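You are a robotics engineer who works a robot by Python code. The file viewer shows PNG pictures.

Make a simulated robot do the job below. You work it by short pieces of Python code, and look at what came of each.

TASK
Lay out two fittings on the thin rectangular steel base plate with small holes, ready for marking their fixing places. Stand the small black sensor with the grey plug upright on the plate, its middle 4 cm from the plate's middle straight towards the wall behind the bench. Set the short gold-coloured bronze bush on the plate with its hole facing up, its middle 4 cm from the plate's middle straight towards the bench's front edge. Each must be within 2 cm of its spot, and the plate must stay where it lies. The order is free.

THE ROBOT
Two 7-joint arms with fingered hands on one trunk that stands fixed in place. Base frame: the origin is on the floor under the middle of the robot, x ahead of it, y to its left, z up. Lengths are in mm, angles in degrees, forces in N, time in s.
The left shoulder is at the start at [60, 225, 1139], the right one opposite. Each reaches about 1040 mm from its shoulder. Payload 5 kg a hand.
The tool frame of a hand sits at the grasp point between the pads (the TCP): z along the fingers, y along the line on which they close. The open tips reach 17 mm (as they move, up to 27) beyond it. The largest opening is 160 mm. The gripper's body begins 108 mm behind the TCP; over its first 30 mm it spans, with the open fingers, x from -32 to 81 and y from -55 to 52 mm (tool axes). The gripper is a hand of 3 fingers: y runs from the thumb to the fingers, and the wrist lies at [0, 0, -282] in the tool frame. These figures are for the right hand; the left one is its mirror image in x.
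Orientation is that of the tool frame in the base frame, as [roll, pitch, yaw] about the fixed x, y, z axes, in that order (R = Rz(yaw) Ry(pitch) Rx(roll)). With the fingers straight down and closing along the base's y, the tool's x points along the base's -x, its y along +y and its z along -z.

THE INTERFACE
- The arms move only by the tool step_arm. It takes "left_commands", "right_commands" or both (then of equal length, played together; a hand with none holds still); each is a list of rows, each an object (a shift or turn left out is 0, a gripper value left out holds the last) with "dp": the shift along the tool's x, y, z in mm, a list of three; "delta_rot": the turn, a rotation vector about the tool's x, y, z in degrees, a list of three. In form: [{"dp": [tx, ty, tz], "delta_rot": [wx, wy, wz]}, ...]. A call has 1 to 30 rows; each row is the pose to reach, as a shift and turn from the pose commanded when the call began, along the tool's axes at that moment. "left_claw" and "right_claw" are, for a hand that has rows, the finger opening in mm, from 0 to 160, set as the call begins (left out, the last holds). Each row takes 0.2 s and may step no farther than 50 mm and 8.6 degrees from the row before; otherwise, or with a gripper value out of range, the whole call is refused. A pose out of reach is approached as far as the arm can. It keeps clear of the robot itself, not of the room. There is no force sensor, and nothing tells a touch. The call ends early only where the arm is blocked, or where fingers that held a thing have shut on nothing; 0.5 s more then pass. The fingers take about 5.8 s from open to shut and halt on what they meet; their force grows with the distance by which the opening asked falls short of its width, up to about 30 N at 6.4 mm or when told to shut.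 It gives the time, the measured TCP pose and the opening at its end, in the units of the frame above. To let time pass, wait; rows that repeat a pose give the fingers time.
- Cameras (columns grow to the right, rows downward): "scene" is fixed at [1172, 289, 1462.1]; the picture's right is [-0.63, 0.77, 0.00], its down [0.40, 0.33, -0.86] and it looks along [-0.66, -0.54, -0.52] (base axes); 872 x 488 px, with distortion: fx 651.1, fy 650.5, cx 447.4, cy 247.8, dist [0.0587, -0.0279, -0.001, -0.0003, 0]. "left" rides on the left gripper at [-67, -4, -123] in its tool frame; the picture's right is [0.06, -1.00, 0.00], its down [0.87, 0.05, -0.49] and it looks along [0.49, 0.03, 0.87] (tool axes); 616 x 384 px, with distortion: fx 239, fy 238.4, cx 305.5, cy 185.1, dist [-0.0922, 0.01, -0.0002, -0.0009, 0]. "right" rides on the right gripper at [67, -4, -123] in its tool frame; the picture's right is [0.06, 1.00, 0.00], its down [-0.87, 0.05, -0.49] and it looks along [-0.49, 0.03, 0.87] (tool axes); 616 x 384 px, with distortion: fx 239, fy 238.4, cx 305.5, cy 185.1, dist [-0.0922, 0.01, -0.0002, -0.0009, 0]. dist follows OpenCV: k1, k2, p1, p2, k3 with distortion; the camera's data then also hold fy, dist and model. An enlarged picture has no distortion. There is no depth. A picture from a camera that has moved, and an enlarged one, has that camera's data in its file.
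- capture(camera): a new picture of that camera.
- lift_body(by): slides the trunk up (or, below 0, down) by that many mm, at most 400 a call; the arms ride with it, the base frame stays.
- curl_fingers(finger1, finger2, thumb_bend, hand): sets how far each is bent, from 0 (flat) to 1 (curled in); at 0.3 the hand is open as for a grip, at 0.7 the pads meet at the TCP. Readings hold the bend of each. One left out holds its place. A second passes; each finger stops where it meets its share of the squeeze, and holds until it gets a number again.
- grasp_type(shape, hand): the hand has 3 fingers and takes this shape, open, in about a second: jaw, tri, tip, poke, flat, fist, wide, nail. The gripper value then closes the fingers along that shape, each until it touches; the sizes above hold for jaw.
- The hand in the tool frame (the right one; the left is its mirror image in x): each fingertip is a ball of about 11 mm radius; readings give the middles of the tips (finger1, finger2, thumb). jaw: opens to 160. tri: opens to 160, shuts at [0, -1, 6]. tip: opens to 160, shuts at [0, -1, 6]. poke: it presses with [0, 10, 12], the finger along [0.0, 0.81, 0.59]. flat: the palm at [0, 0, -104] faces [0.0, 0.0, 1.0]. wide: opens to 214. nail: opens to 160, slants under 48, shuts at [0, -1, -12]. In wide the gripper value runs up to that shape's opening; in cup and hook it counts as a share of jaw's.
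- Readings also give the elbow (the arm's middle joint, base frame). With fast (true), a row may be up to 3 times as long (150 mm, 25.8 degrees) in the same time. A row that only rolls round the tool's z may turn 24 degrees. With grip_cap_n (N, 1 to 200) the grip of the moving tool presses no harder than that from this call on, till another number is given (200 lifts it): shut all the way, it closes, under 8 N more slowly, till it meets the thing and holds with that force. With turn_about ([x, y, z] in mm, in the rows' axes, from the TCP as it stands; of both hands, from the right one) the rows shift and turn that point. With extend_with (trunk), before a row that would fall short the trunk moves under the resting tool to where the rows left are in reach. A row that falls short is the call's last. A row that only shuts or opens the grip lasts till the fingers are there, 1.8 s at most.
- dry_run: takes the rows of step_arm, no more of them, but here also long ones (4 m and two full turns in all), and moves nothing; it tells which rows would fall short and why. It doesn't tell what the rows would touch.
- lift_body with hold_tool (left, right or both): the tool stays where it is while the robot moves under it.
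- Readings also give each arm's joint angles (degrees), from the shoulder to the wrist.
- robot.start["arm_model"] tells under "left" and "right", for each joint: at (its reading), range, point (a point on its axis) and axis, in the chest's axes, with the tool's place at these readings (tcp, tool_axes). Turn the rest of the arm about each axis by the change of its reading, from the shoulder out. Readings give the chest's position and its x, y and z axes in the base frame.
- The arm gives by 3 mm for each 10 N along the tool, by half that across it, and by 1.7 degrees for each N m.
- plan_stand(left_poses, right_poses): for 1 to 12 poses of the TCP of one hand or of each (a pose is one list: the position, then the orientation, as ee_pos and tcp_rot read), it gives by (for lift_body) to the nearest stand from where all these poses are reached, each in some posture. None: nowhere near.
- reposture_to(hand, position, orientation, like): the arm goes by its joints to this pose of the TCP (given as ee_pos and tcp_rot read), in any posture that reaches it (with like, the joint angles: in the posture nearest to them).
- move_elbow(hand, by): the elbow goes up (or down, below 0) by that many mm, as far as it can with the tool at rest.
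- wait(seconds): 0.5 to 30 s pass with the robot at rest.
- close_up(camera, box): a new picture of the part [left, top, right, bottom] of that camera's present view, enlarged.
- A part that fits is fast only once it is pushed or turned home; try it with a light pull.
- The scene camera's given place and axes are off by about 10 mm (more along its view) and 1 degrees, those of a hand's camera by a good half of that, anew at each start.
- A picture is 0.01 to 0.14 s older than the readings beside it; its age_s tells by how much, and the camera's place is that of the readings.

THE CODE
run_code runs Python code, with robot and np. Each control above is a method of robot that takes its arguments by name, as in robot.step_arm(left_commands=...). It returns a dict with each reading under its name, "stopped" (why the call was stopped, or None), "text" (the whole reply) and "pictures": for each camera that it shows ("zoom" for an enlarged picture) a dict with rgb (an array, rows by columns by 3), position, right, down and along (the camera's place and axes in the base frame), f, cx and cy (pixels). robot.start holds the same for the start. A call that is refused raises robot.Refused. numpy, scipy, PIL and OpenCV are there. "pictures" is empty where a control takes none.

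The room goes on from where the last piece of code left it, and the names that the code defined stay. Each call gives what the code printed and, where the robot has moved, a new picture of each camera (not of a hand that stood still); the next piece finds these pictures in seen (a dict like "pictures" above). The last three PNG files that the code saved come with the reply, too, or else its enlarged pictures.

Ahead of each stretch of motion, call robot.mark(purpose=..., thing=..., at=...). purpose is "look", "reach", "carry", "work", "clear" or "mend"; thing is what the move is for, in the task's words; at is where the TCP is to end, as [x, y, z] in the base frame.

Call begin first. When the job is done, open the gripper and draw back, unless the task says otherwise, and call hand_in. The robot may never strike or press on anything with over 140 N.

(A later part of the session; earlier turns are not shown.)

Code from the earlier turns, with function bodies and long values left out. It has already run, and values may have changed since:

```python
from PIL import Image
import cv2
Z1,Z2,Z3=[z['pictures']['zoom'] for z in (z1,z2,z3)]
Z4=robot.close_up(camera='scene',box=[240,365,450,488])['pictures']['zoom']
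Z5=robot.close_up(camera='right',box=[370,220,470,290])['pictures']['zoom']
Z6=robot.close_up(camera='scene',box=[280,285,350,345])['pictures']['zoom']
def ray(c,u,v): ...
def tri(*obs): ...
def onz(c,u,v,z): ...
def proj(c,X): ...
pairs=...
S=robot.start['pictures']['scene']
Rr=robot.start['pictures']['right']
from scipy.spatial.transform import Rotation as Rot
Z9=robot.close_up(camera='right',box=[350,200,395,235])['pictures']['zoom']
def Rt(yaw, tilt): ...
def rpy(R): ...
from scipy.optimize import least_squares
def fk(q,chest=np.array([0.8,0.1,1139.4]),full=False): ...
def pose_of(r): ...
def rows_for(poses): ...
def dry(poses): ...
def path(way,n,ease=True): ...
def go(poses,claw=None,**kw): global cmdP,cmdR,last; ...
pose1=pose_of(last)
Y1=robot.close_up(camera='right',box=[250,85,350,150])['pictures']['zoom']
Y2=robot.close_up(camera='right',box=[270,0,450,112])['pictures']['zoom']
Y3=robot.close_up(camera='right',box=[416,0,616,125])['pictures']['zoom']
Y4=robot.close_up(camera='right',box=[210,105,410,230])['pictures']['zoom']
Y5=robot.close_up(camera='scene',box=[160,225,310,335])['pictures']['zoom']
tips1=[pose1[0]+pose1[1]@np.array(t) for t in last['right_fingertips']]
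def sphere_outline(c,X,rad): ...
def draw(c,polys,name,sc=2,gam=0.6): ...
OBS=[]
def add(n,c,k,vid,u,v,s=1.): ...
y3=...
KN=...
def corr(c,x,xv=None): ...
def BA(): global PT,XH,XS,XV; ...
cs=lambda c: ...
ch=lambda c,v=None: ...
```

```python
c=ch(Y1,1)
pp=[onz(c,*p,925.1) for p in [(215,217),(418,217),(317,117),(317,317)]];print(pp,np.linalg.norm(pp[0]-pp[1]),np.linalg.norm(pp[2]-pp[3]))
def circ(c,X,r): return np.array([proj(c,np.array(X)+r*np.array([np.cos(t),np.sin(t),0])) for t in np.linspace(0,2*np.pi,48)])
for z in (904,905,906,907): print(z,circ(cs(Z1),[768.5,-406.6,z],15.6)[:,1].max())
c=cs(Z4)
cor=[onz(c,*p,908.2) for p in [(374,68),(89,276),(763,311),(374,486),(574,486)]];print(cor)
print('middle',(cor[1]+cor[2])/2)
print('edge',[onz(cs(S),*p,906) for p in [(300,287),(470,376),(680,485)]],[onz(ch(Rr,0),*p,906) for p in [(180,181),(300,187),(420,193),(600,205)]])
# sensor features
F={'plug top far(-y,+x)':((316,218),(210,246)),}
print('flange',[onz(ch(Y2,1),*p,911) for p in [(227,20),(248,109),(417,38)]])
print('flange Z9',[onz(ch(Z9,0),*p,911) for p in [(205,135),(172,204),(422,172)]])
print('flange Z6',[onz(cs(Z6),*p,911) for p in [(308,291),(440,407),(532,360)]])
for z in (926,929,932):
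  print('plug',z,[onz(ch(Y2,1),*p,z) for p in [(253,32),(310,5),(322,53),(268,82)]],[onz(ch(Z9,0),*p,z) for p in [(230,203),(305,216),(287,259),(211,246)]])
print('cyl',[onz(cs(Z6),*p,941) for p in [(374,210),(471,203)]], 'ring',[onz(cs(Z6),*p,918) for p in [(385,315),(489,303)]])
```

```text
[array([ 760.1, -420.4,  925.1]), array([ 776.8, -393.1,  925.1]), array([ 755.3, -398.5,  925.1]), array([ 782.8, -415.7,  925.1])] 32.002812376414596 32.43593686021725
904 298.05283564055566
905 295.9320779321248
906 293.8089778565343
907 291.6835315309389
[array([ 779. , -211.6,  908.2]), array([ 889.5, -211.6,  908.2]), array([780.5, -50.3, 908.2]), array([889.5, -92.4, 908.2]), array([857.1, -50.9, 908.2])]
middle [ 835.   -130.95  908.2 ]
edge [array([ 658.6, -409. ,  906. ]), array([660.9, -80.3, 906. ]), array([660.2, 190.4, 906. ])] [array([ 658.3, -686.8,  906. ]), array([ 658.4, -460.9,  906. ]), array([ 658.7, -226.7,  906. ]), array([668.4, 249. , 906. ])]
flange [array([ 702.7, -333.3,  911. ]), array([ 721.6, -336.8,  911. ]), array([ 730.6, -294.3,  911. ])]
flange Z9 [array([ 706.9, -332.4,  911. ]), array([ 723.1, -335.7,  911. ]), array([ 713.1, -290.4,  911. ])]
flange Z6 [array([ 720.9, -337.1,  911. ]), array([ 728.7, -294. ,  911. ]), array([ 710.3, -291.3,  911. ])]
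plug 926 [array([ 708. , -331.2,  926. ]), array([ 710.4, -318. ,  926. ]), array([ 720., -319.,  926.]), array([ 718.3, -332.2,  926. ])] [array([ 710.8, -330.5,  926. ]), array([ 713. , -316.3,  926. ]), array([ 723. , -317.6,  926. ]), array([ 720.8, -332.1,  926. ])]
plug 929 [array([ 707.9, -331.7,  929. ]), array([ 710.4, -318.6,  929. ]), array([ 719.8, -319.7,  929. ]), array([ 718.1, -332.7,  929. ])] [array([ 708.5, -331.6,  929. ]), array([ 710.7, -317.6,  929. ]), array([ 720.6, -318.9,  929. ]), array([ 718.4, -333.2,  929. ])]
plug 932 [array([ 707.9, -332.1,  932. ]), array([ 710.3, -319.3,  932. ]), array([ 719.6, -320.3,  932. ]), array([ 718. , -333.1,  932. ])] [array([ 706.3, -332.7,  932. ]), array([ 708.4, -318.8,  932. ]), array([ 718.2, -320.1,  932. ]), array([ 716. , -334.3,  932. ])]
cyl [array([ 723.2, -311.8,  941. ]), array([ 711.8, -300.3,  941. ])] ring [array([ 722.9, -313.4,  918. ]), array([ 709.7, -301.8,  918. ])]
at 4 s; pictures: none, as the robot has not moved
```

```python
RB=Rt(-35,4)
bush=np.array([768.7,-406.9,920.5])
G=bush-1.8*RB[:,1]-6*RB[:,2]
print(G)
robot.mark(purpose='reach',thing='bronze bush',at=G.round(1).tolist())
r=go(path([(G,RB)],9))
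Y6=robot.close_up(camera='right',box=[210,105,410,230])['pictures']['zoom']
Y7=robot.close_up(camera='scene',box=[180,260,330,350])['pictures']['zoom']
```

```text
[ 767.32471547 -408.13440966  926.4853843 ]
stopped None t 5.8 pos [ 767.4 -406.6  929.5] err [0.1 1.5 3. ] rot err [-0.3 -0.2  0.1] w 52.5 tips [[14.7, 35.7, 6.2], [-14.6, 36.5, 6.3], [0.0, -37.6, 4.6]] q [11.6, 55.9, 1.0, 51.3, -46.2, 78.5, -80.5] chest [0.5, 0.3, 1139.5]
at 6 s; pictures: scene, right, 054_zoom.png, 055_zoom.png
```

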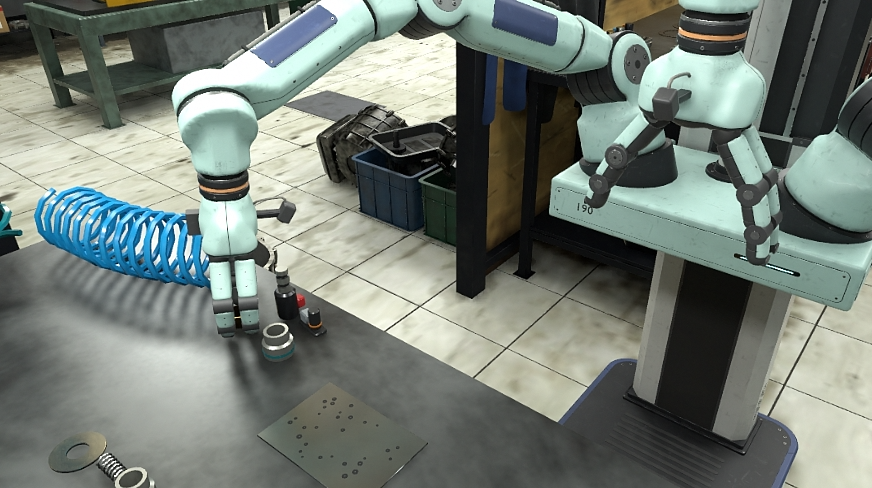

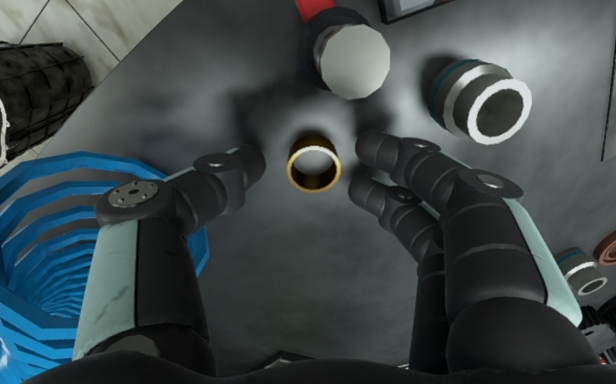

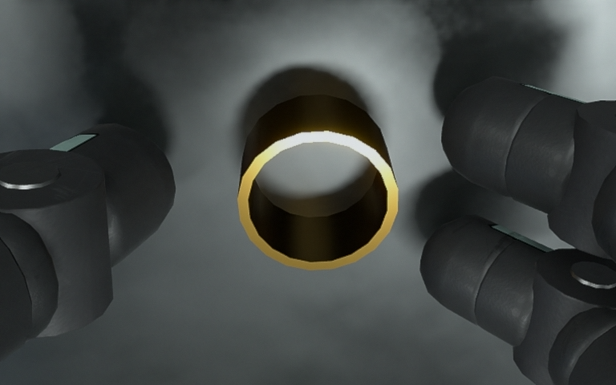

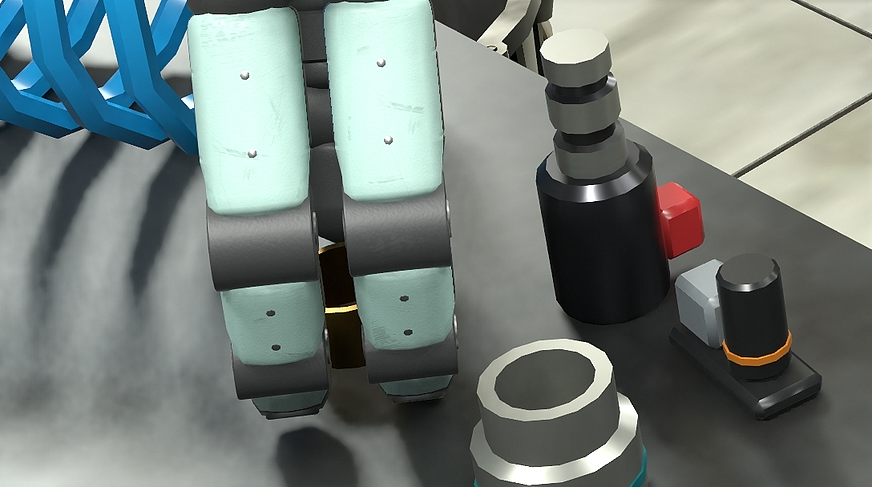

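```python
C2=seen['right'];pose2=pose_of(last)
Y8=robot.close_up(camera='right',box=[290,0,550,162])['pictures']['zoom']
r=robot.capture(camera='right');print(r['text'])
```

```text
taken
at 6 s; pictures: 057_zoom.png
```

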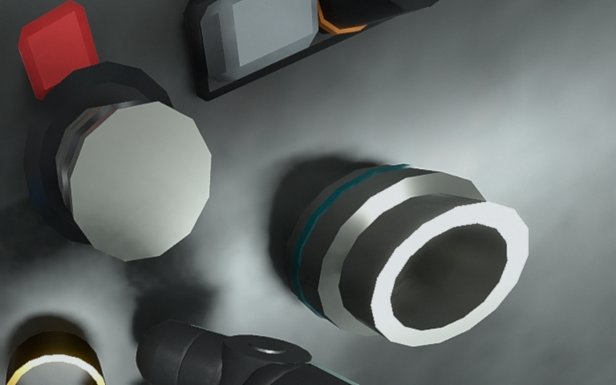

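```python
# ellipse centres corrected for perspective through back-projection of extreme points
def cen(c,pts,z):
    Q=np.array([onz(c,*p,z) for p in pts])[:,:2]
    A=np.c_[2*Q,np.ones(len(Q))];s=np.linalg.lstsq(A,(Q**2).sum(1),rcond=None)[0]
    return np.r_[s[:2],z].round(1),round(float(np.sqrt(s[2]+s[0]**2+s[1]**2)),2)
for z in (923,925,927,929):
    print(z,cen(ch(Y6),[(237.5,203),(398.5,198),(318,130.5),(318,270)],z),cen(ch(Y1,1),[(215,217),(418,217),(317,117),(317,317)],z),cen(ch(Z2,0),[(143,231),(217,229),(180,203.5),(180,259.5)],z))
for z in (983,985,987,989):
    print(z,cen(ch(Y8),[(158,101),(211,155),(196,223),(128,261),(71,213),(85,144)],z),cen(ch(Y2,1),[(101,175),(194,175),(150,231),(148,122)],z))
```

```text
923 (array([ 770. , -406.5,  923. ]), 16.58) (array([ 769.7, -407.6,  923. ]), 16.31) (array([ 771., -406.,  923.]), 16.34)
925 (array([ 768.9, -406. ,  925. ]), 16.31) (array([ 769.1, -407.2,  925. ]), 16.15) (array([ 769.2, -406.3,  925. ]), 16.27)
927 (array([ 767.9, -405.5,  927. ]), 16.07) (array([ 768.5, -406.8,  927. ]), 15.95) (array([ 767.3, -406.6,  927. ]), 16.17)
929 (array([ 766.8, -404.9,  929. ]), 15.81) (array([ 767.9, -406.4,  929. ]), 15.84) (array([ 765.5, -407. ,  929. ]), 16.07)
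983 (array([ 716. , -364.9,  983. ]), 9.06) (array([ 716.4, -366.3,  983. ]), 8.7)
985 (array([ 715.5, -365.2,  985. ]), 8.8) (array([ 716.2, -366.3,  985. ]), 8.59)
987 (array([ 715.1, -365.4,  987. ]), 8.53) (array([ 716.1, -366.3,  987. ]), 8.47)
989 (array([ 714.7, -365.6,  989. ]), 8.24) (array([ 716. , -366.2,  989. ]), 8.36)
at 6 s; pictures: none, as the robot has not moved
```

```python
RB=Rt(-35,2)
G=np.array([767.0,-407.8,930.2])
robot.mark(purpose='reach',thing='bronze bush',at=G.tolist())
r=go([(G,RB)]*7,claw=15,grip_cap_n=10)
Y9=robot.close_up(camera='right',box=[230,105,410,220])['pictures']['zoom']
Y10=robot.close_up(camera='scene',box=[180,260,330,350])['pictures']['zoom']
```

```text
stopped None t 7.3 pos [ 765.9 -408.4  931.2] err [-1.1 -0.6  1. ] rot err [ 0.1  0.1 -0. ] w 24.5 tips [[15.1, 20.8, 5.5], [-14.4, 23.0, 6.4], [-0.7, -22.4, 3.8]] q [11.7, 57.9, 0.6, 46.5, -46.6, 84.1, -84.4] chest [0.8, 0.1, 1139.4]
at 7 s; pictures: scene, right, 060_zoom.png, 061_zoom.png
```

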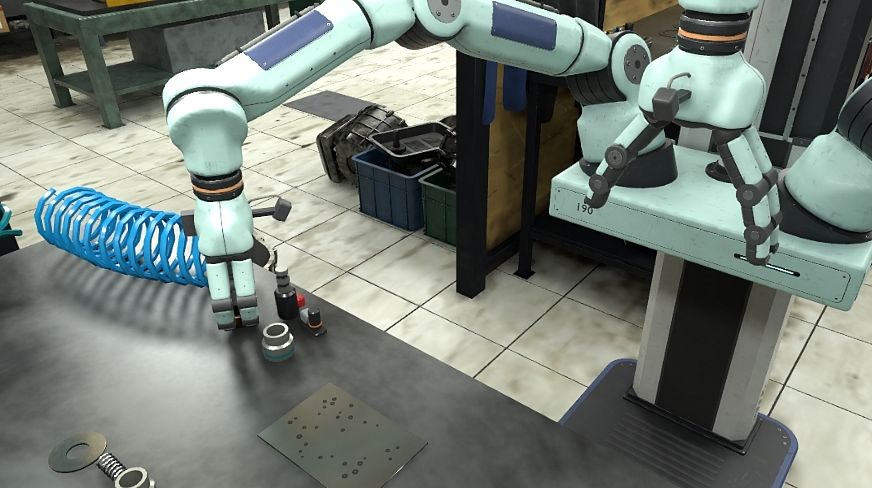

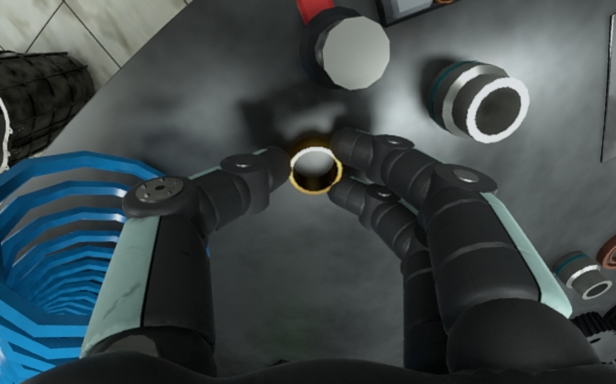

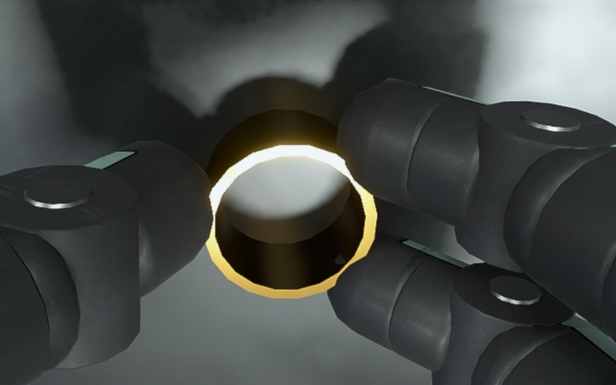

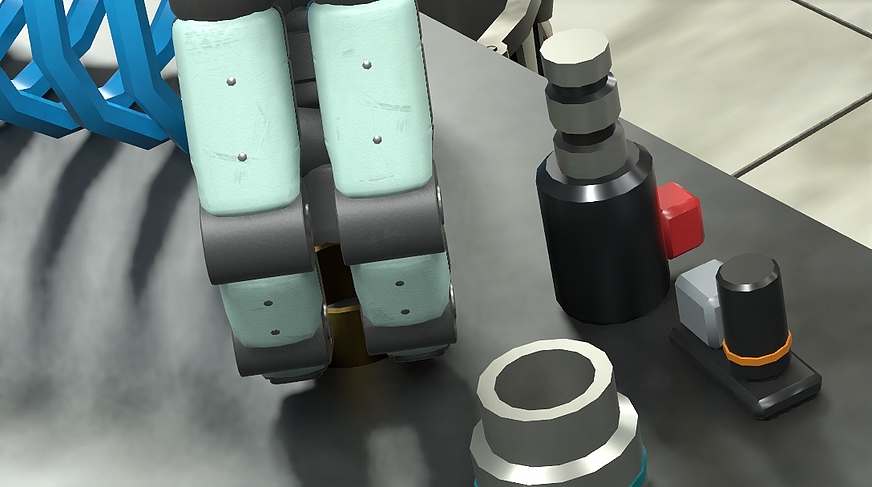

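```python
poseG=pose_of(last)
cB,_=cen(ch(Y9),[(377.5,213),(296,144.5),(292,298.5),(207,235)],927.7);print(cB,_)
offB=poseG[1].T@(cB-poseG[0]);print(offB)
robot.mark(purpose='carry',thing='bronze bush',at=[794,-133,933])
r=go([(G+[0.03*h,0,h],RB) for h in (4,12,24,38)])
Y11=robot.close_up(camera='right',box=[230,105,410,220])['pictures']['zoom']
Y12=robot.close_up(camera='scene',box=[180,250,330,340])['pictures']['zoom']
```

```text
[ 767.2 -406.2  927.7] 15.91
[0.31290534 2.55387388 3.48709313]
stopped None t 8.8 pos [ 765.7 -408.   967.6] err [-2.4 -0.2 -0.6] rot err [0.1 0.  0.1] w 24.5 tips [[15.1, 20.8, 5.5], [-14.4, 23.0, 6.4], [-0.7, -22.4, 3.8]] q [10.3, 56.5, -0.2, 43.7, -47.5, 89.5, -87.4] chest [0.8, 0.1, 1139.4]
at 9 s; pictures: scene, right, 064_zoom.png, 065_zoom.png
```

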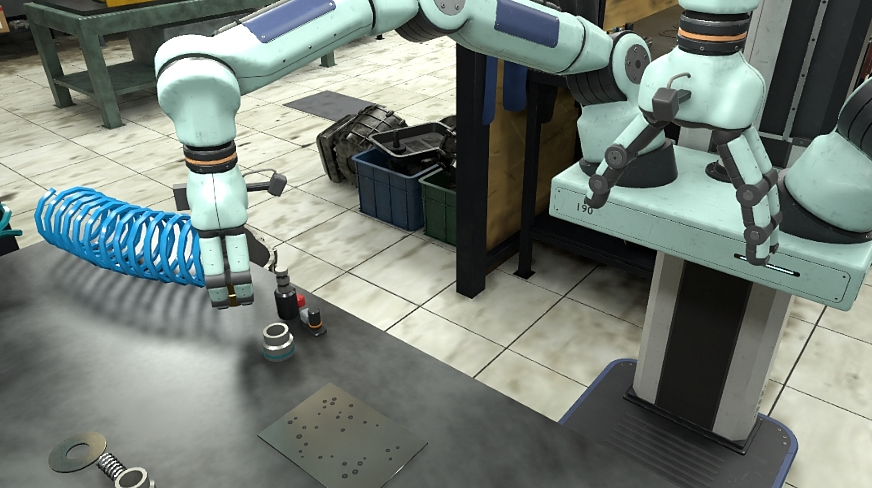

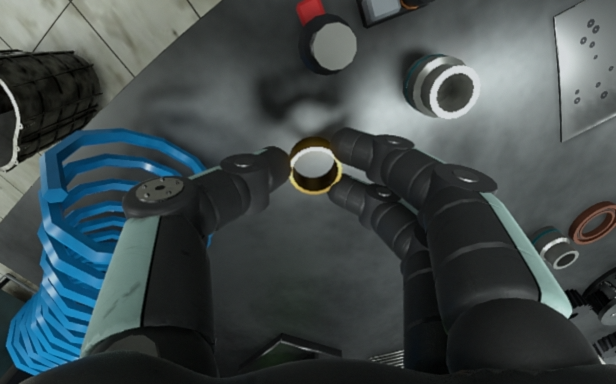

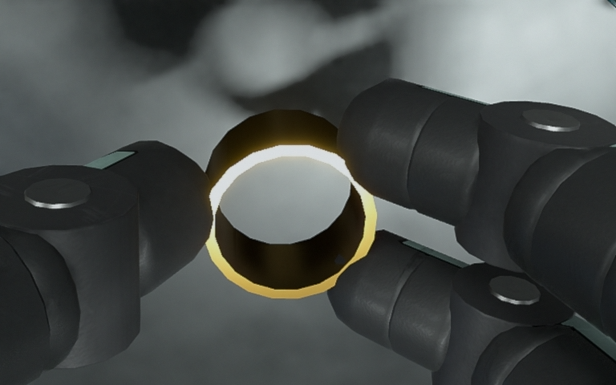

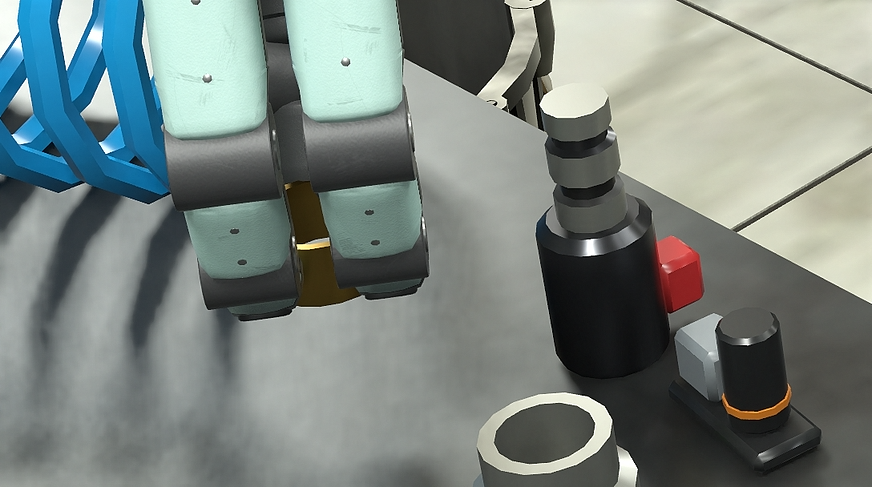

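```python
ps=path([([774,-385,1005],RB),([783,-310,1012],RB),([791,-190,1003],RB),([793.2,-133.2,962],RB)],16)
t=dry(ps);print(t)
if t.startswith('every'):
    r=go(ps)
    pose3=pose_of(last)
    Y13=robot.close_up(camera='right',box=[150,30,490,290])['pictures']['zoom']
```

```text
every row is in reach
right fingertips at the last pose, as now bent (base frame): [[792.0, -107.0, 956.0], [818.0, -123.0, 957.0], [780.0, -151.0, 958.0]]
stopped None t 12.5 pos [ 792.3 -134.   960.1] err [-0.9 -0.8 -1.9] rot err [0.1 0.1 0.1] w 24.2 tips [[15.1, 20.8, 5.5], [-15.5, 21.8, 5.9], [-0.7, -22.4, 3.8]] q [-10.4, 67.0, -1.4, 38.4, -48.0, 92.6, -68.0] chest [1.0, 0.2, 1139.4]
at 13 s; pictures: scene, right, 069_zoom.png
```

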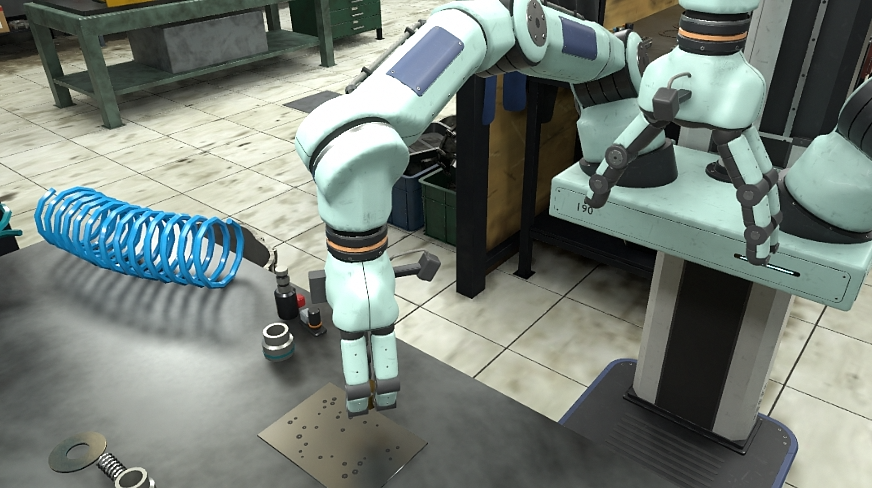

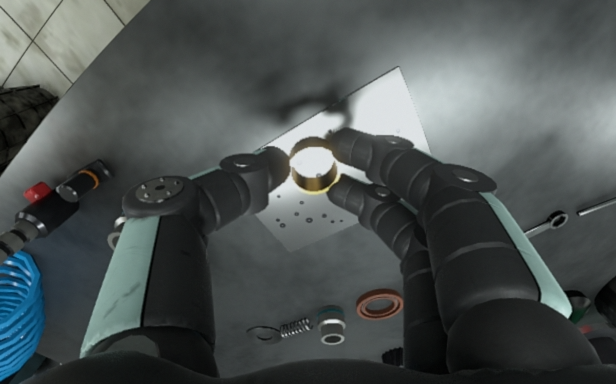

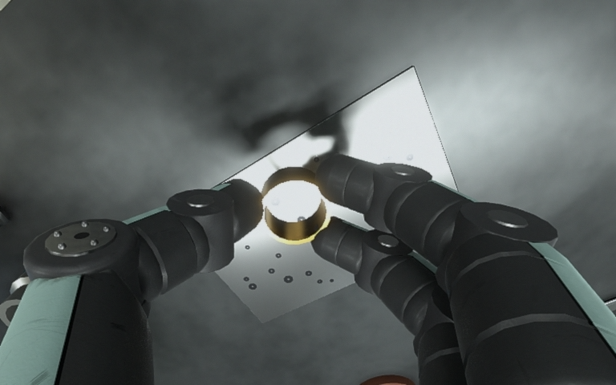

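```python
Y14=robot.close_up(camera='right',box=[0,140,130,240])['pictures']['zoom']
Y15=robot.close_up(camera='right',box=[230,105,410,220])['pictures']['zoom']
add('p11',Z4,'s',0,763,311);add('p11',Y13,'h',3,414,67)
add('p1',Y13,'h',3,263,322,1.5);add('p6',Y13,'h',3,252.5,286.5,.7);add('p7',Y13,'h',3,288.5,279.3,.7);add('p9',Y13,'h',3,351,255,50)
add('bush',Y6,'h',2,318,203,1.5);add('valve',Y8,'h',2,142,183,2)
BA()
print((PT['p1']+PT['p11'])/2)
```

```text
cost 18.384201631513193 162 
scene [ 1.46 -7.18  1.06  0.42  0.68  0.81] 
hand [-3.58  2.75  0.04 -0.52  0.43  0.3 ] [0.57 0.46 1.19 0.1  0.12 0.13]
bush [ 768.  -406.2  926. ] [0.7 0.5 1.3]
fit [ 777.6 -310.   943.8] [0.8 0.5 1.2]
p0 [ 778.1 -212.7  909.7] [0.8 0.6 1.3]
p1 [ 887.8 -212.7  909.7] [0.9 0.7 1.3]
p10 [ 804.7 -148.6  909.9] [0.9 0.7 1.3]
p11 [779.2 -52.7 909.8] [1.  0.8 1.3]
p2 [ 795.7 -185.8  909.9] [0.8 0.6 1.3]
p3 [ 805.4 -191.8  909.9] [0.8 0.6 1.3]
p4 [ 802.  -182.   909.9] [0.8 0.6 1.3]
p5 [ 791.  -161.6  909.9] [0.9 0.6 1.3]
p6 [ 852.8 -198.1  909.9] [0.8 0.6 1.3]
p7 [ 860.6 -173.2  909.9] [0.9 0.7 1.3]
p8 [ 823.9 -141.5  909.9] [0.9 0.7 1.3]
p9 [ 866.3 -132.   909.9] [0.9 0.7 1.3]
sens [ 717.1 -305.8  943.9] [0.8 0.6 1.3]
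valve [ 715.8 -366.   985.6] [0.7 0.5 1.2]
[ 833.50930972 -132.71234508  909.74051389]
at 13 s; pictures: 071_zoom.png, 072_zoom.png
```

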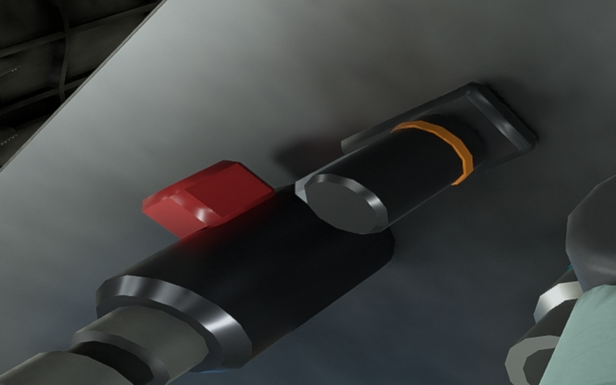

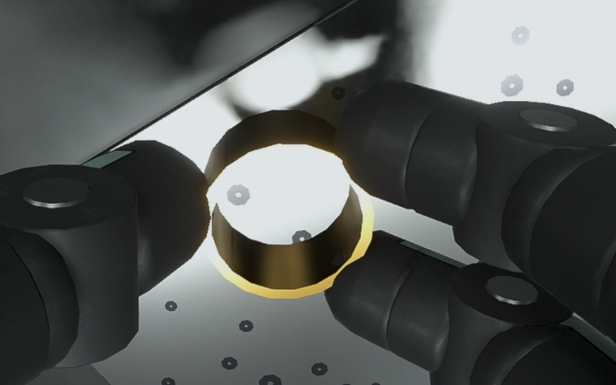

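```python
PB=np.array([795.0,-134.0,933.8])
r=go(path([(PB,RB)],6))
Y16=robot.close_up(camera='right',box=[230,105,410,220])['pictures']['zoom']
Y17=robot.close_up(camera='scene',box=[300,370,450,460])['pictures']['zoom']
```

```text
stopped None t 14.2 pos [ 792.9 -133.3  933.7] err [-2.1  0.7 -0.1] rot err [0.1 0.1 0.1] w 24.2 tips [[15.1, 20.8, 5.5], [-15.5, 21.8, 5.9], [-0.7, -22.4, 3.8]] q [-9.5, 68.4, -1.0, 39.8, -47.2, 88.9, -66.2] chest [0.8, 0.2, 1139.4]
at 14 s; pictures: scene, right, 074_zoom.png, 075_zoom.png
```

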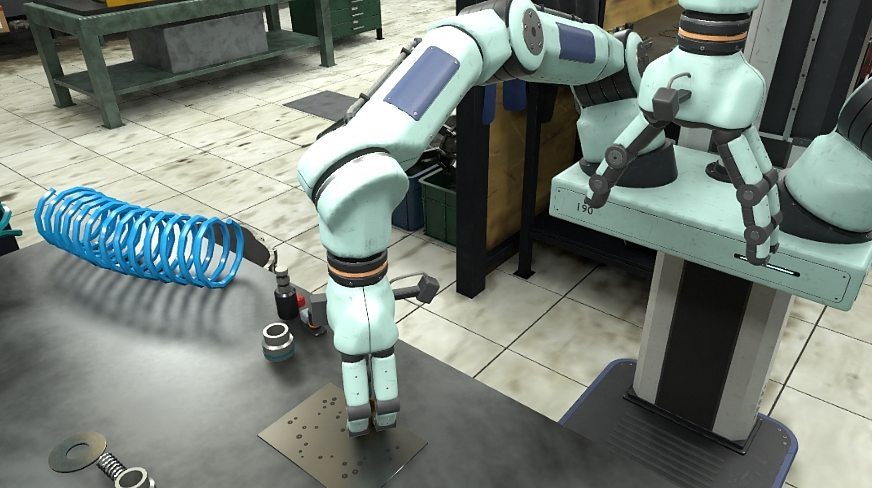

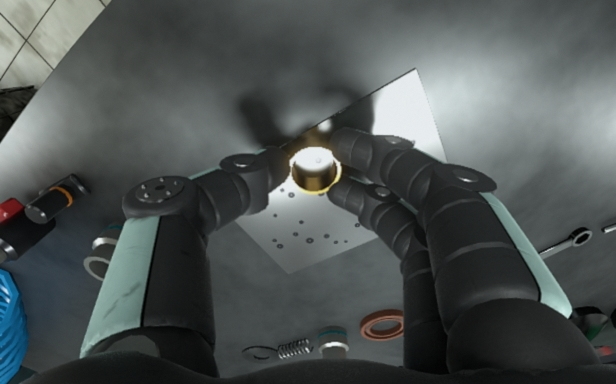

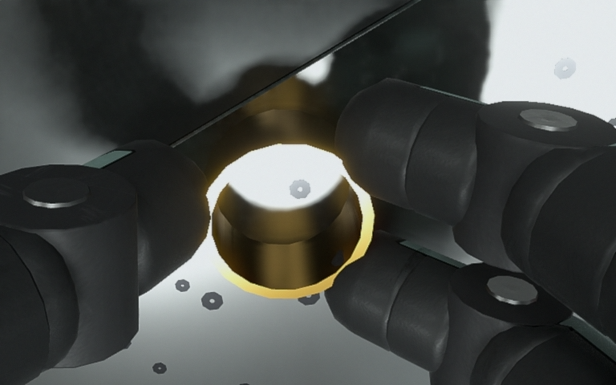

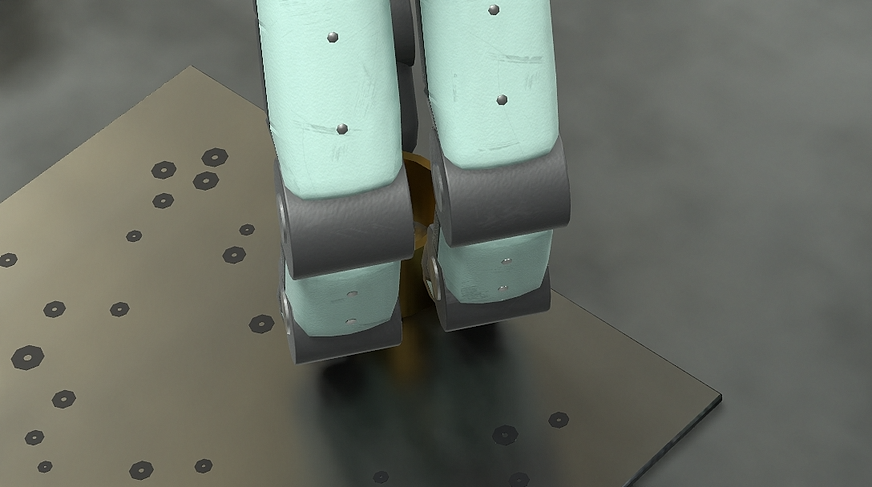

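```python
TS=14.5
RS=Rt(-90,TS);RP=Rt(0,TS)
cyl=np.array([717.1,-305.8,908.3+26.5])
GS=cyl-2.8*RS[:,1]-6*RS[:,2];HS=GS-55*RS[:,2]
print(GS,HS)
t=dry([(PB+[0,0,50],RB),(HS,RS),(GS,RS),(GS+[0,5,70],RS),([840,-160,1000],RP),([864.5,-135,965],RP),([866,-135,943],RP)]);print(t)
if t.startswith('every'):
    robot.mark(purpose='clear',thing='bronze bush',at=(PB+[-2,0,40]).tolist())
    r=go([(PB,RB)],claw=40)
    r=go([(PB+[-0.05*h,0,h],RB) for h in (6,20,40)])
    robot.mark(purpose='reach',thing='black sensor with the grey plug',at=GS.round(1).tolist())
    r=go(path([([765,-190,1012],Rt(-55,7)),(HS,RS)],13),claw=28)
    pose4=pose_of(last)
    Y18=robot.close_up(camera='right',box=[230,70,410,182])['pictures']['zoom']
    Y19=robot.close_up(camera='scene',box=[240,365,450,488])['pictures']['zoom']
```

```text
[ 714.3        -304.29771998  940.60888584] [ 714.3        -290.52681975  993.85700606]
every row is in reach
right fingertips at the last pose, as now bent (base frame): [[852.0, -114.0, 934.0], [881.0, -113.0, 941.0], [866.0, -157.0, 939.0]]
stopped None t 15.5 pos [ 792.9 -133.4  933.9] err [-2.1  0.6  0.1] rot err [0.1 0.1 0.1] w 39.7 tips [[14.7, 29.3, 6.3], [-15.2, 29.8, 5.4], [0.0, -31.3, 5.0]] q [-9.5, 68.4, -1.0, 39.8, -47.2, 88.9, -66.2] chest [0.8, 0.2, 1139.4]
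stopped None t 16.5 pos [ 792.7 -132.9  974.1] err [-0.3  1.1  0.3] rot err [ 0.1  0.  -0. ] w 40.0 tips [[14.7, 29.3, 6.3], [-15.2, 29.8, 5.4], [0.0, -31.3, 5.0]] q [-10.9, 66.5, -1.9, 37.5, -48.1, 94.3, -69.2] chest [0.7, 0.3, 1139.4]
stopped None t 19.6 pos [ 712.8 -289.9  993.8] err [-1.5  0.6 -0.1] rot err [-0.   0.1 -0.1] w 27.3 tips [[14.9, 25.0, 7.2], [-15.9, 25.4, 6.8], [-0.2, -25.4, 5.1]] q [-11.6, 48.0, -13.4, 69.6, -49.4, 79.3, -8.8] chest [0.7, 0.2, 1139.8]
at 20 s; pictures: scene, right, 081_zoom.png, 082_zoom.png
```

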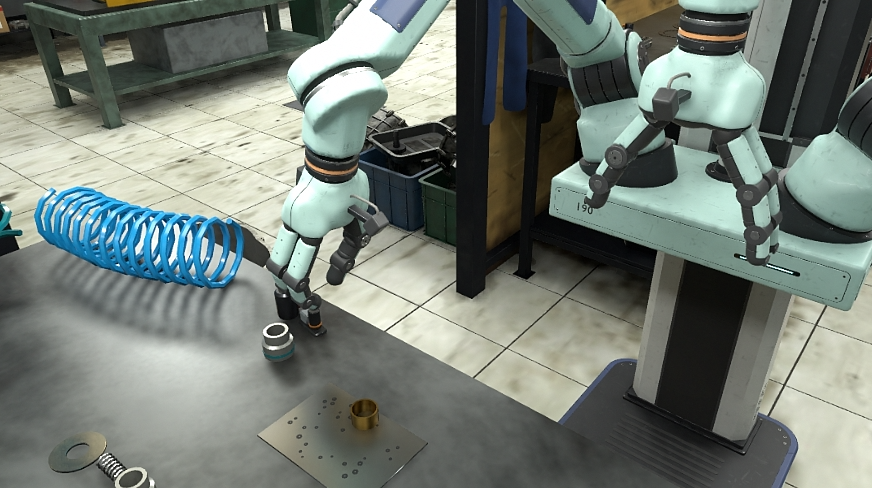

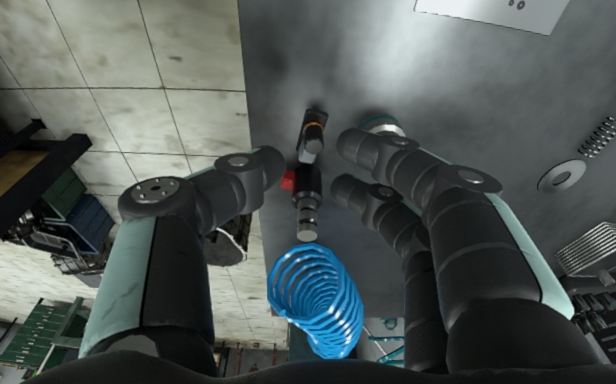

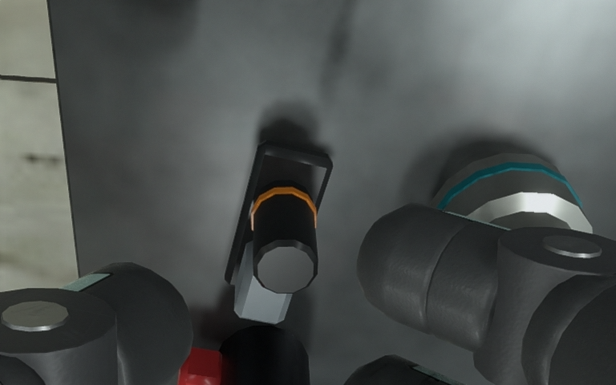

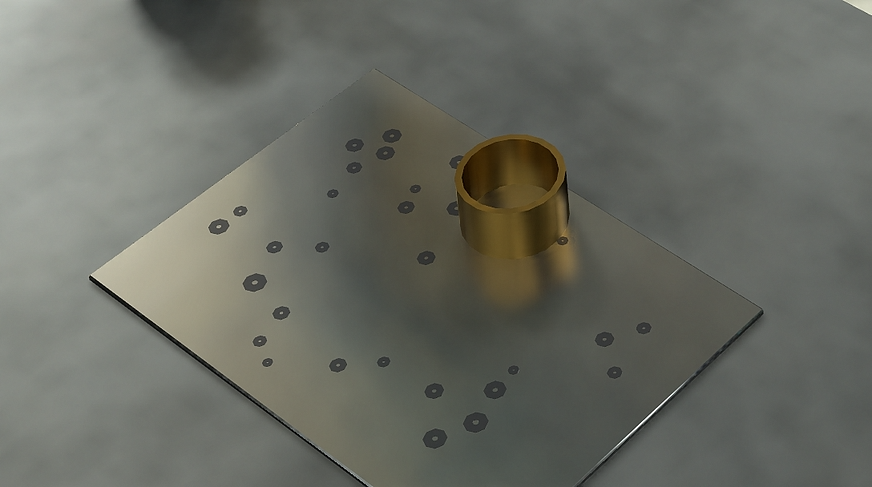

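```python
add('sens',Y18,'h',4,285.5,269.5);add('sens',Z6,'s',0,421,200,2);add('sens',Z9,'h',0,384,301,2);add('sens',Y14,'h',3,342,208,4)
BA()
print('bush now',cen(cs(Y19),[(455.5,178),(566.5,170),(514,134),(508,213)],909.8+18.5))
for z in (929,931,933,935):
  print('plug',z,[onz(ch(Y2,1),*p,z) for p in [(253,32),(310,5),(322,53),(268,82)]],[onz(ch(Z9,0),*p,z) for p in [(230,203),(305,216),(287,259),(211,246)]])
```

```text
cost 20.74211563591601 176 
scene [ 1.52 -7.77  0.48  0.45  0.71  0.77] 
hand [-3.7   2.71 -0.91 -0.51  0.46  0.31] [0.47 0.46 0.89 0.1  0.1  0.12]
bush [ 767.4 -406.   926.8] [0.5 0.5 0.9]
fit [ 777.  -309.9  944.6] [0.5 0.5 0.9]
p0 [ 777.5 -212.5  910.5] [0.6 0.5 1. ]
p1 [ 887.3 -212.5  910.5] [0.7 0.6 1. ]
p10 [ 804.  -148.4  910.7] [0.6 0.6 1. ]
p11 [778.6 -52.5 910.5] [0.8 0.7 1. ]
p2 [ 795.1 -185.6  910.7] [0.6 0.6 1. ]
p3 [ 804.8 -191.6  910.6] [0.6 0.6 1. ]
p4 [ 801.4 -181.8  910.7] [0.6 0.6 1. ]
p5 [ 790.4 -161.4  910.7] [0.6 0.6 1. ]
p6 [ 852.2 -197.9  910.6] [0.6 0.6 1. ]
p7 [ 860.1 -172.9  910.7] [0.6 0.6 1. ]
p8 [ 823.3 -141.2  910.6] [0.7 0.6 1. ]
p9 [ 865.7 -131.7  910.6] [0.7 0.7 1. ]
sens [ 716.7 -305.7  944.7] [0.4 0.5 0.9]
valve [ 715.2 -365.8  986.4] [0.5 0.4 0.9]
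bush now (array([ 796.1, -132.2,  928.3]), 15.95)
plug 929 [array([ 707.2, -331.2,  929. ]), array([ 709.7, -318.1,  929. ]), array([ 719.1, -319.1,  929. ]), array([ 717.4, -332.2,  929. ])] [array([ 709. , -330.8,  929. ]), array([ 711.2, -316.8,  929. ]), array([ 721. , -318.1,  929. ]), array([ 718.8, -332.4,  929. ])]
plug 931 [array([ 707.2, -331.5,  931. ]), array([ 709.6, -318.6,  931. ]), array([ 718.9, -319.6,  931. ]), array([ 717.3, -332.5,  931. ])] [array([ 707.4, -331.6,  931. ]), array([ 709.6, -317.6,  931. ]), array([ 719.5, -318.9,  931. ]), array([ 717.2, -333.2,  931. ])]
plug 933 [array([ 707.2, -331.8,  933. ]), array([ 709.6, -319. ,  933. ]), array([ 718.8, -320. ,  933. ]), array([ 717.2, -332.8,  933. ])] [array([ 705.9, -332.3,  933. ]), array([ 708.1, -318.5,  933. ]), array([ 717.9, -319.7,  933. ]), array([ 715.7, -333.9,  933. ])]
plug 935 [array([ 707.2, -332.2,  935. ]), array([ 709.5, -319.5,  935. ]), array([ 718.7, -320.5,  935. ]), array([ 717.1, -333.1,  935. ])] [array([ 704.4, -333.1,  935. ]), array([ 706.5, -319.3,  935. ]), array([ 716.3, -320.6,  935. ]), array([ 714.1, -334.7,  935. ])]
at 20 s; pictures: none, as the robot has not moved
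```

```python
GS=np.array([714.3,-304.2,941.2])
robot.mark(purpose='reach',thing='black sensor with the grey plug',at=GS.tolist())
r=go(path([(GS,RS)],7))
pose5=pose_of(last)
print([(pose5[0]+pose5[1]@np.array(t)-[716.7,-305.7,908.7]).round(1) for t in last['right_fingertips']])
Y20=robot.close_up(camera='right',box=[230,105,410,220])['pictures']['zoom']
Y21=robot.close_up(camera='scene',box=[240,270,390,360])['pictures']['zoom']
```

```text
stopped None t 21.4 pos [ 711.4 -304.2  942.1] err [-2.9  0.   0.9] rot err [-0.1 -0.  -0.2] w 27.3 tips [[14.9, 25.0, 7.2], [-15.9, 25.4, 6.8], [-0.2, -25.4, 5.1]] q [-8.8, 50.7, -13.2, 72.0, -48.1, 72.2, -5.5] chest [0.8, 0.2, 1139.8]
[array([19.7, 14.2, 22.7]), array([ 20.2, -15.5,  30.8]), array([-30.7,  -0.1,  28.5])]
at 21 s; pictures: scene, right, 085_zoom.png, 086_zoom.png
```

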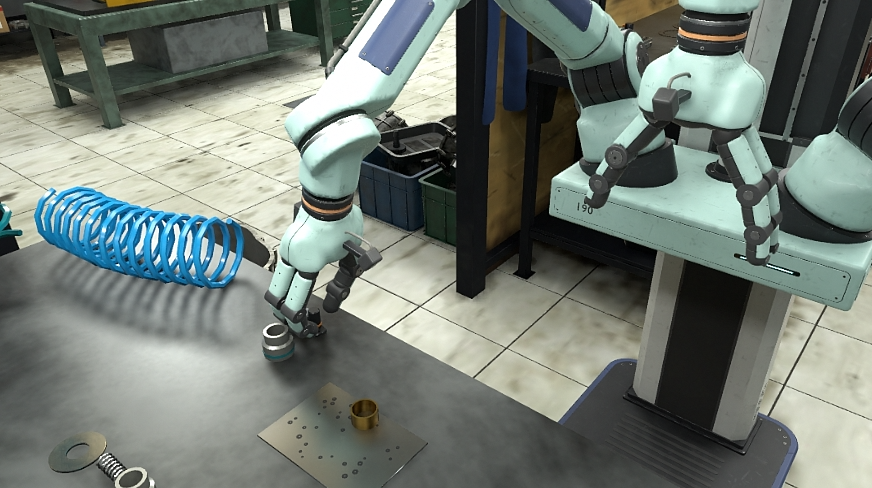

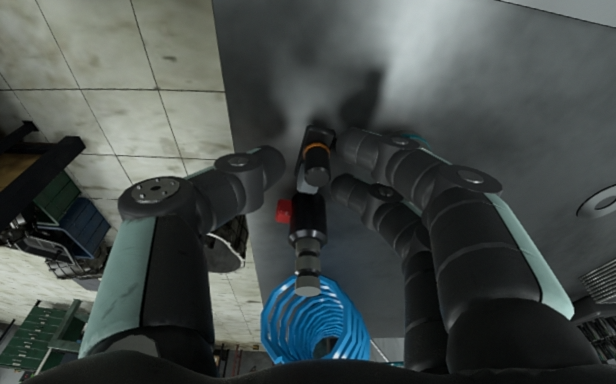

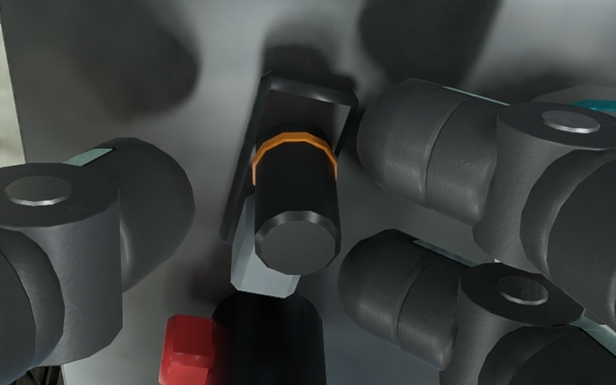

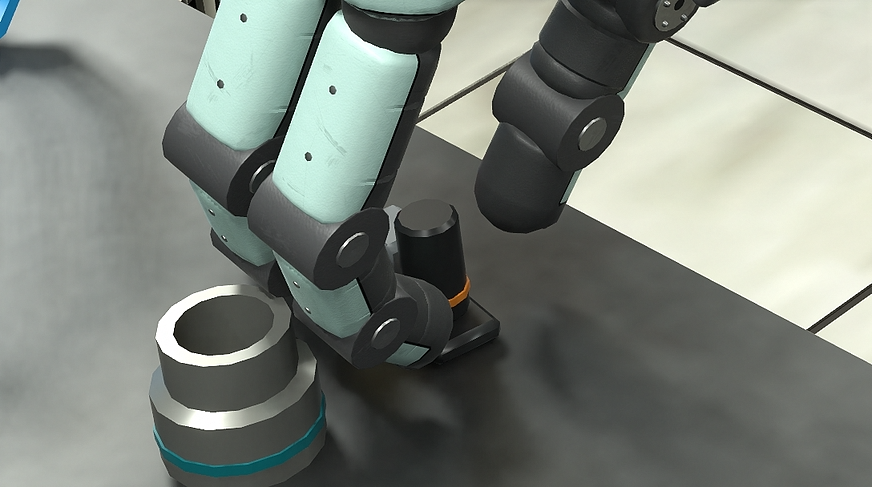

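```python
GS=np.array([716.0,-304.0,940.9])
r=go([(GS,RS)]*9,claw=0,grip_cap_n=7)
pose6=pose_of(last)
print([(pose6[0]+pose6[1]@np.array(t)-[716.7,-305.7,908.7]).round(1) for t in last['right_fingertips']])
Y22=robot.close_up(camera='right',box=[230,105,410,220])['pictures']['zoom']
Y23=robot.close_up(camera='scene',box=[240,270,390,360])['pictures']['zoom']
```

```text
stopped None t 23.4 pos [ 715.3 -305.5  940.6] err [-0.7 -1.5 -0.3] rot err [-0.1 -0.  -0.2] w 2.9 tips [[15.1, 11.1, 5.8], [-15.1, 11.9, 6.7], [0.1, -14.7, 5.2]] q [-8.8, 50.9, -13.2, 71.6, -48.1, 72.3, -5.7] chest [0.8, 0.2, 1139.8]
[array([ 9.7, 13.4, 22.5]), array([ 10.6, -16.1,  29.2]), array([-16.1,  -1.1,  26.8])]
at 23 s; pictures: scene, right, 089_zoom.png, 090_zoom.png
```

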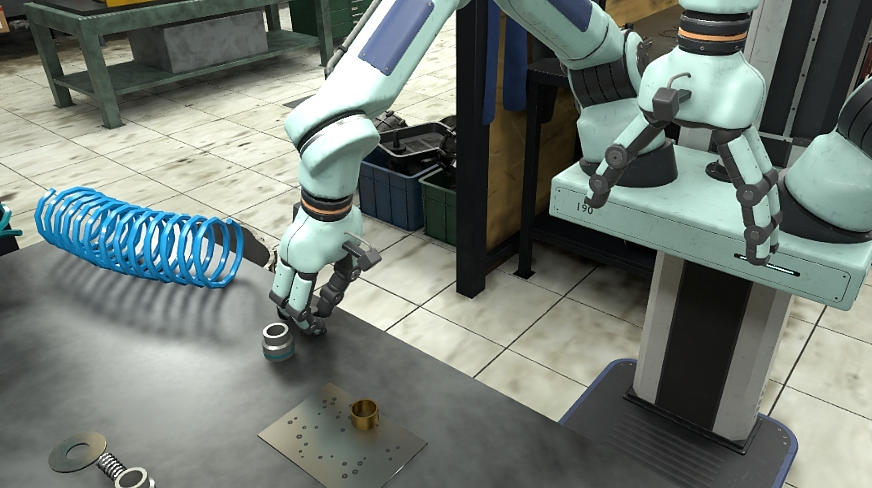

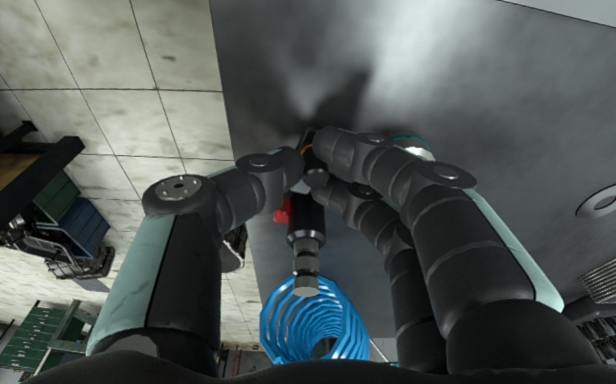

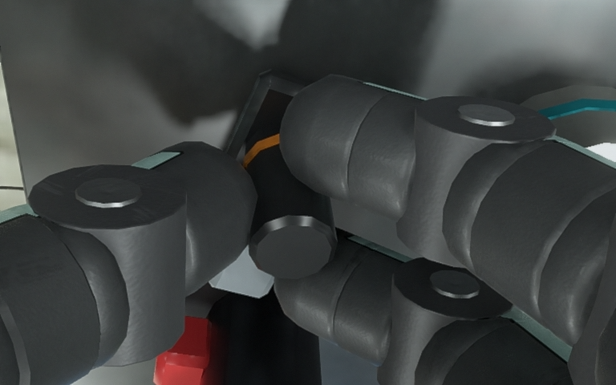

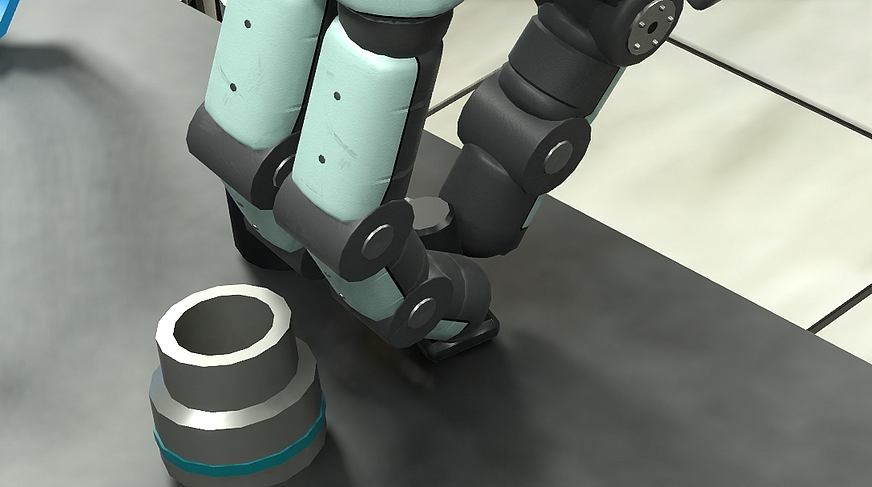

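```python
robot.mark(purpose='carry',thing='black sensor with the grey plug',at=[865,-131,943])
r=go([(GS+[0,0.1*h,h],RS) for h in (3,9,17,26)])
pose7=pose_of(last)
Y24=robot.close_up(camera='right',box=[230,105,410,220])['pictures']['zoom']
Y25=robot.close_up(camera='scene',box=[240,270,390,360])['pictures']['zoom']
```

```text
stopped None t 24.6 pos [ 715.7 -301.1  968.1] err [-0.3  0.3  1.2] rot err [-0.2  0.  -0.2] w 3.2 tips [[15.1, 11.1, 5.8], [-15.1, 11.9, 6.7], [0.6, -12.9, 4.8]] q [-10.0, 49.4, -13.5, 70.5, -48.5, 75.7, -7.7] chest [0.8, 0.2, 1139.8]
at 25 s; pictures: scene, right, 093_zoom.png, 094_zoom.png
```

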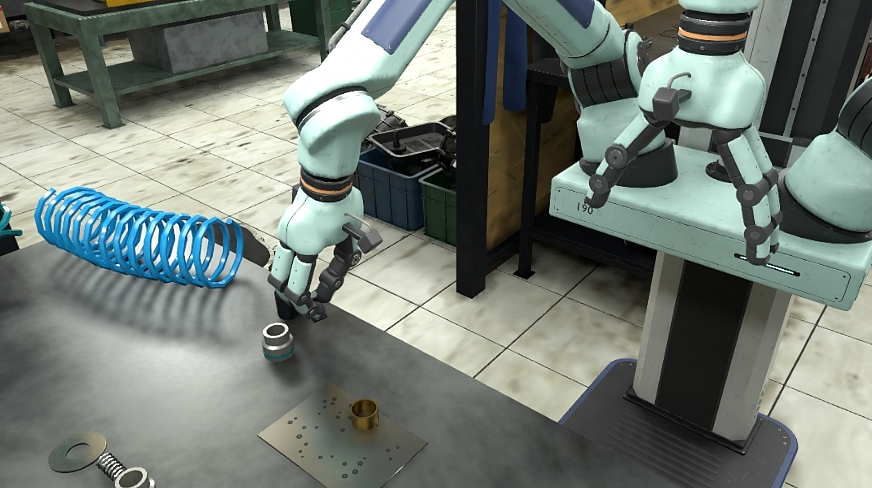

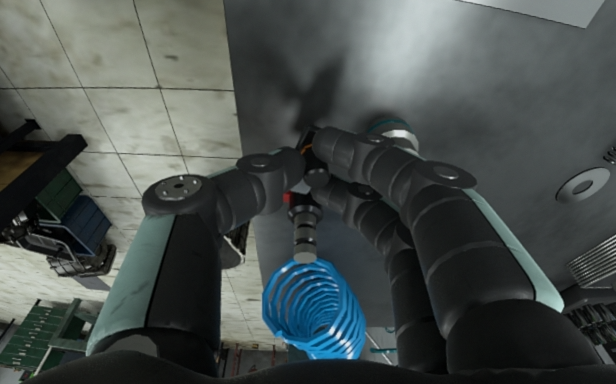

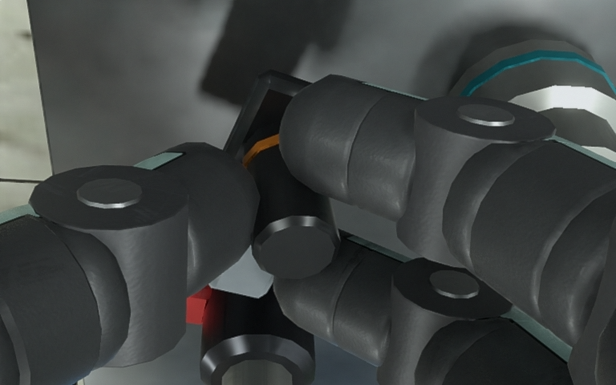

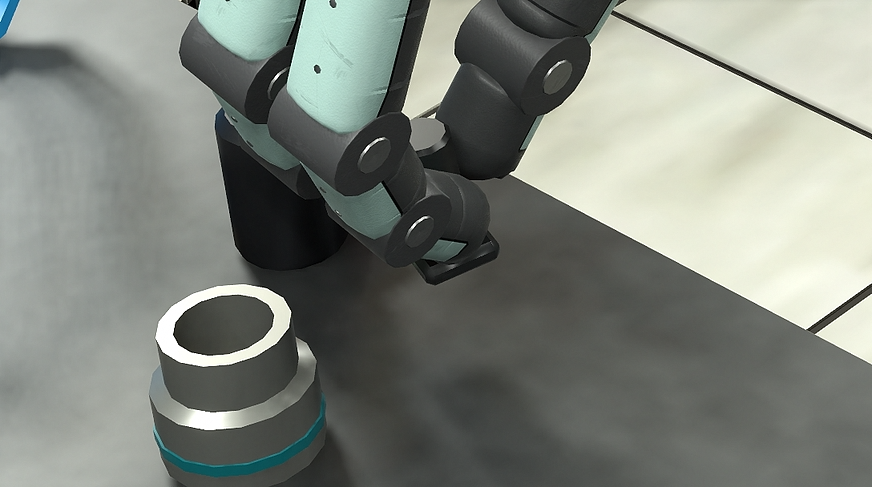

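```python
PS=np.array([866.0,-131.0,942.6])
ps=path([([730,-268,1003],Rt(-74,TS)),([800,-190,1008],Rt(-33,TS)),([855,-140,990],Rt(-6,TS)),(PS+[0,0,22],RP)],20)
t=dry(ps+[(PS,RP)]);print(t)
if t.startswith('every'):
    r=go(ps)
    pose8=pose_of(last)
    Y26=robot.close_up(camera='right',box=[230,105,410,220])['pictures']['zoom']
    Y27=robot.close_up(camera='scene',box=[240,365,450,488])['pictures']['zoom']
```

```text
every row is in reach
right fingertips at the last pose, as now bent (base frame): [[852.0, -120.0, 933.0], [882.0, -119.0, 940.0], [867.0, -144.0, 938.0]]
stopped None t 29.3 pos [ 862.7 -130.6  963.5] err [-3.3  0.4 -1.1] rot err [-0.1 -0.2  0.2] w 3.2 tips [[15.1, 11.1, 5.8], [-15.1, 11.9, 6.7], [0.6, -12.9, 4.8]] q [-7.7, 69.8, 6.2, 33.7, -52.3, 79.4, -96.4] chest [0.8, 0.2, 1139.8]
at 29 s; pictures: scene, right, 098_zoom.png, 099_zoom.png
```

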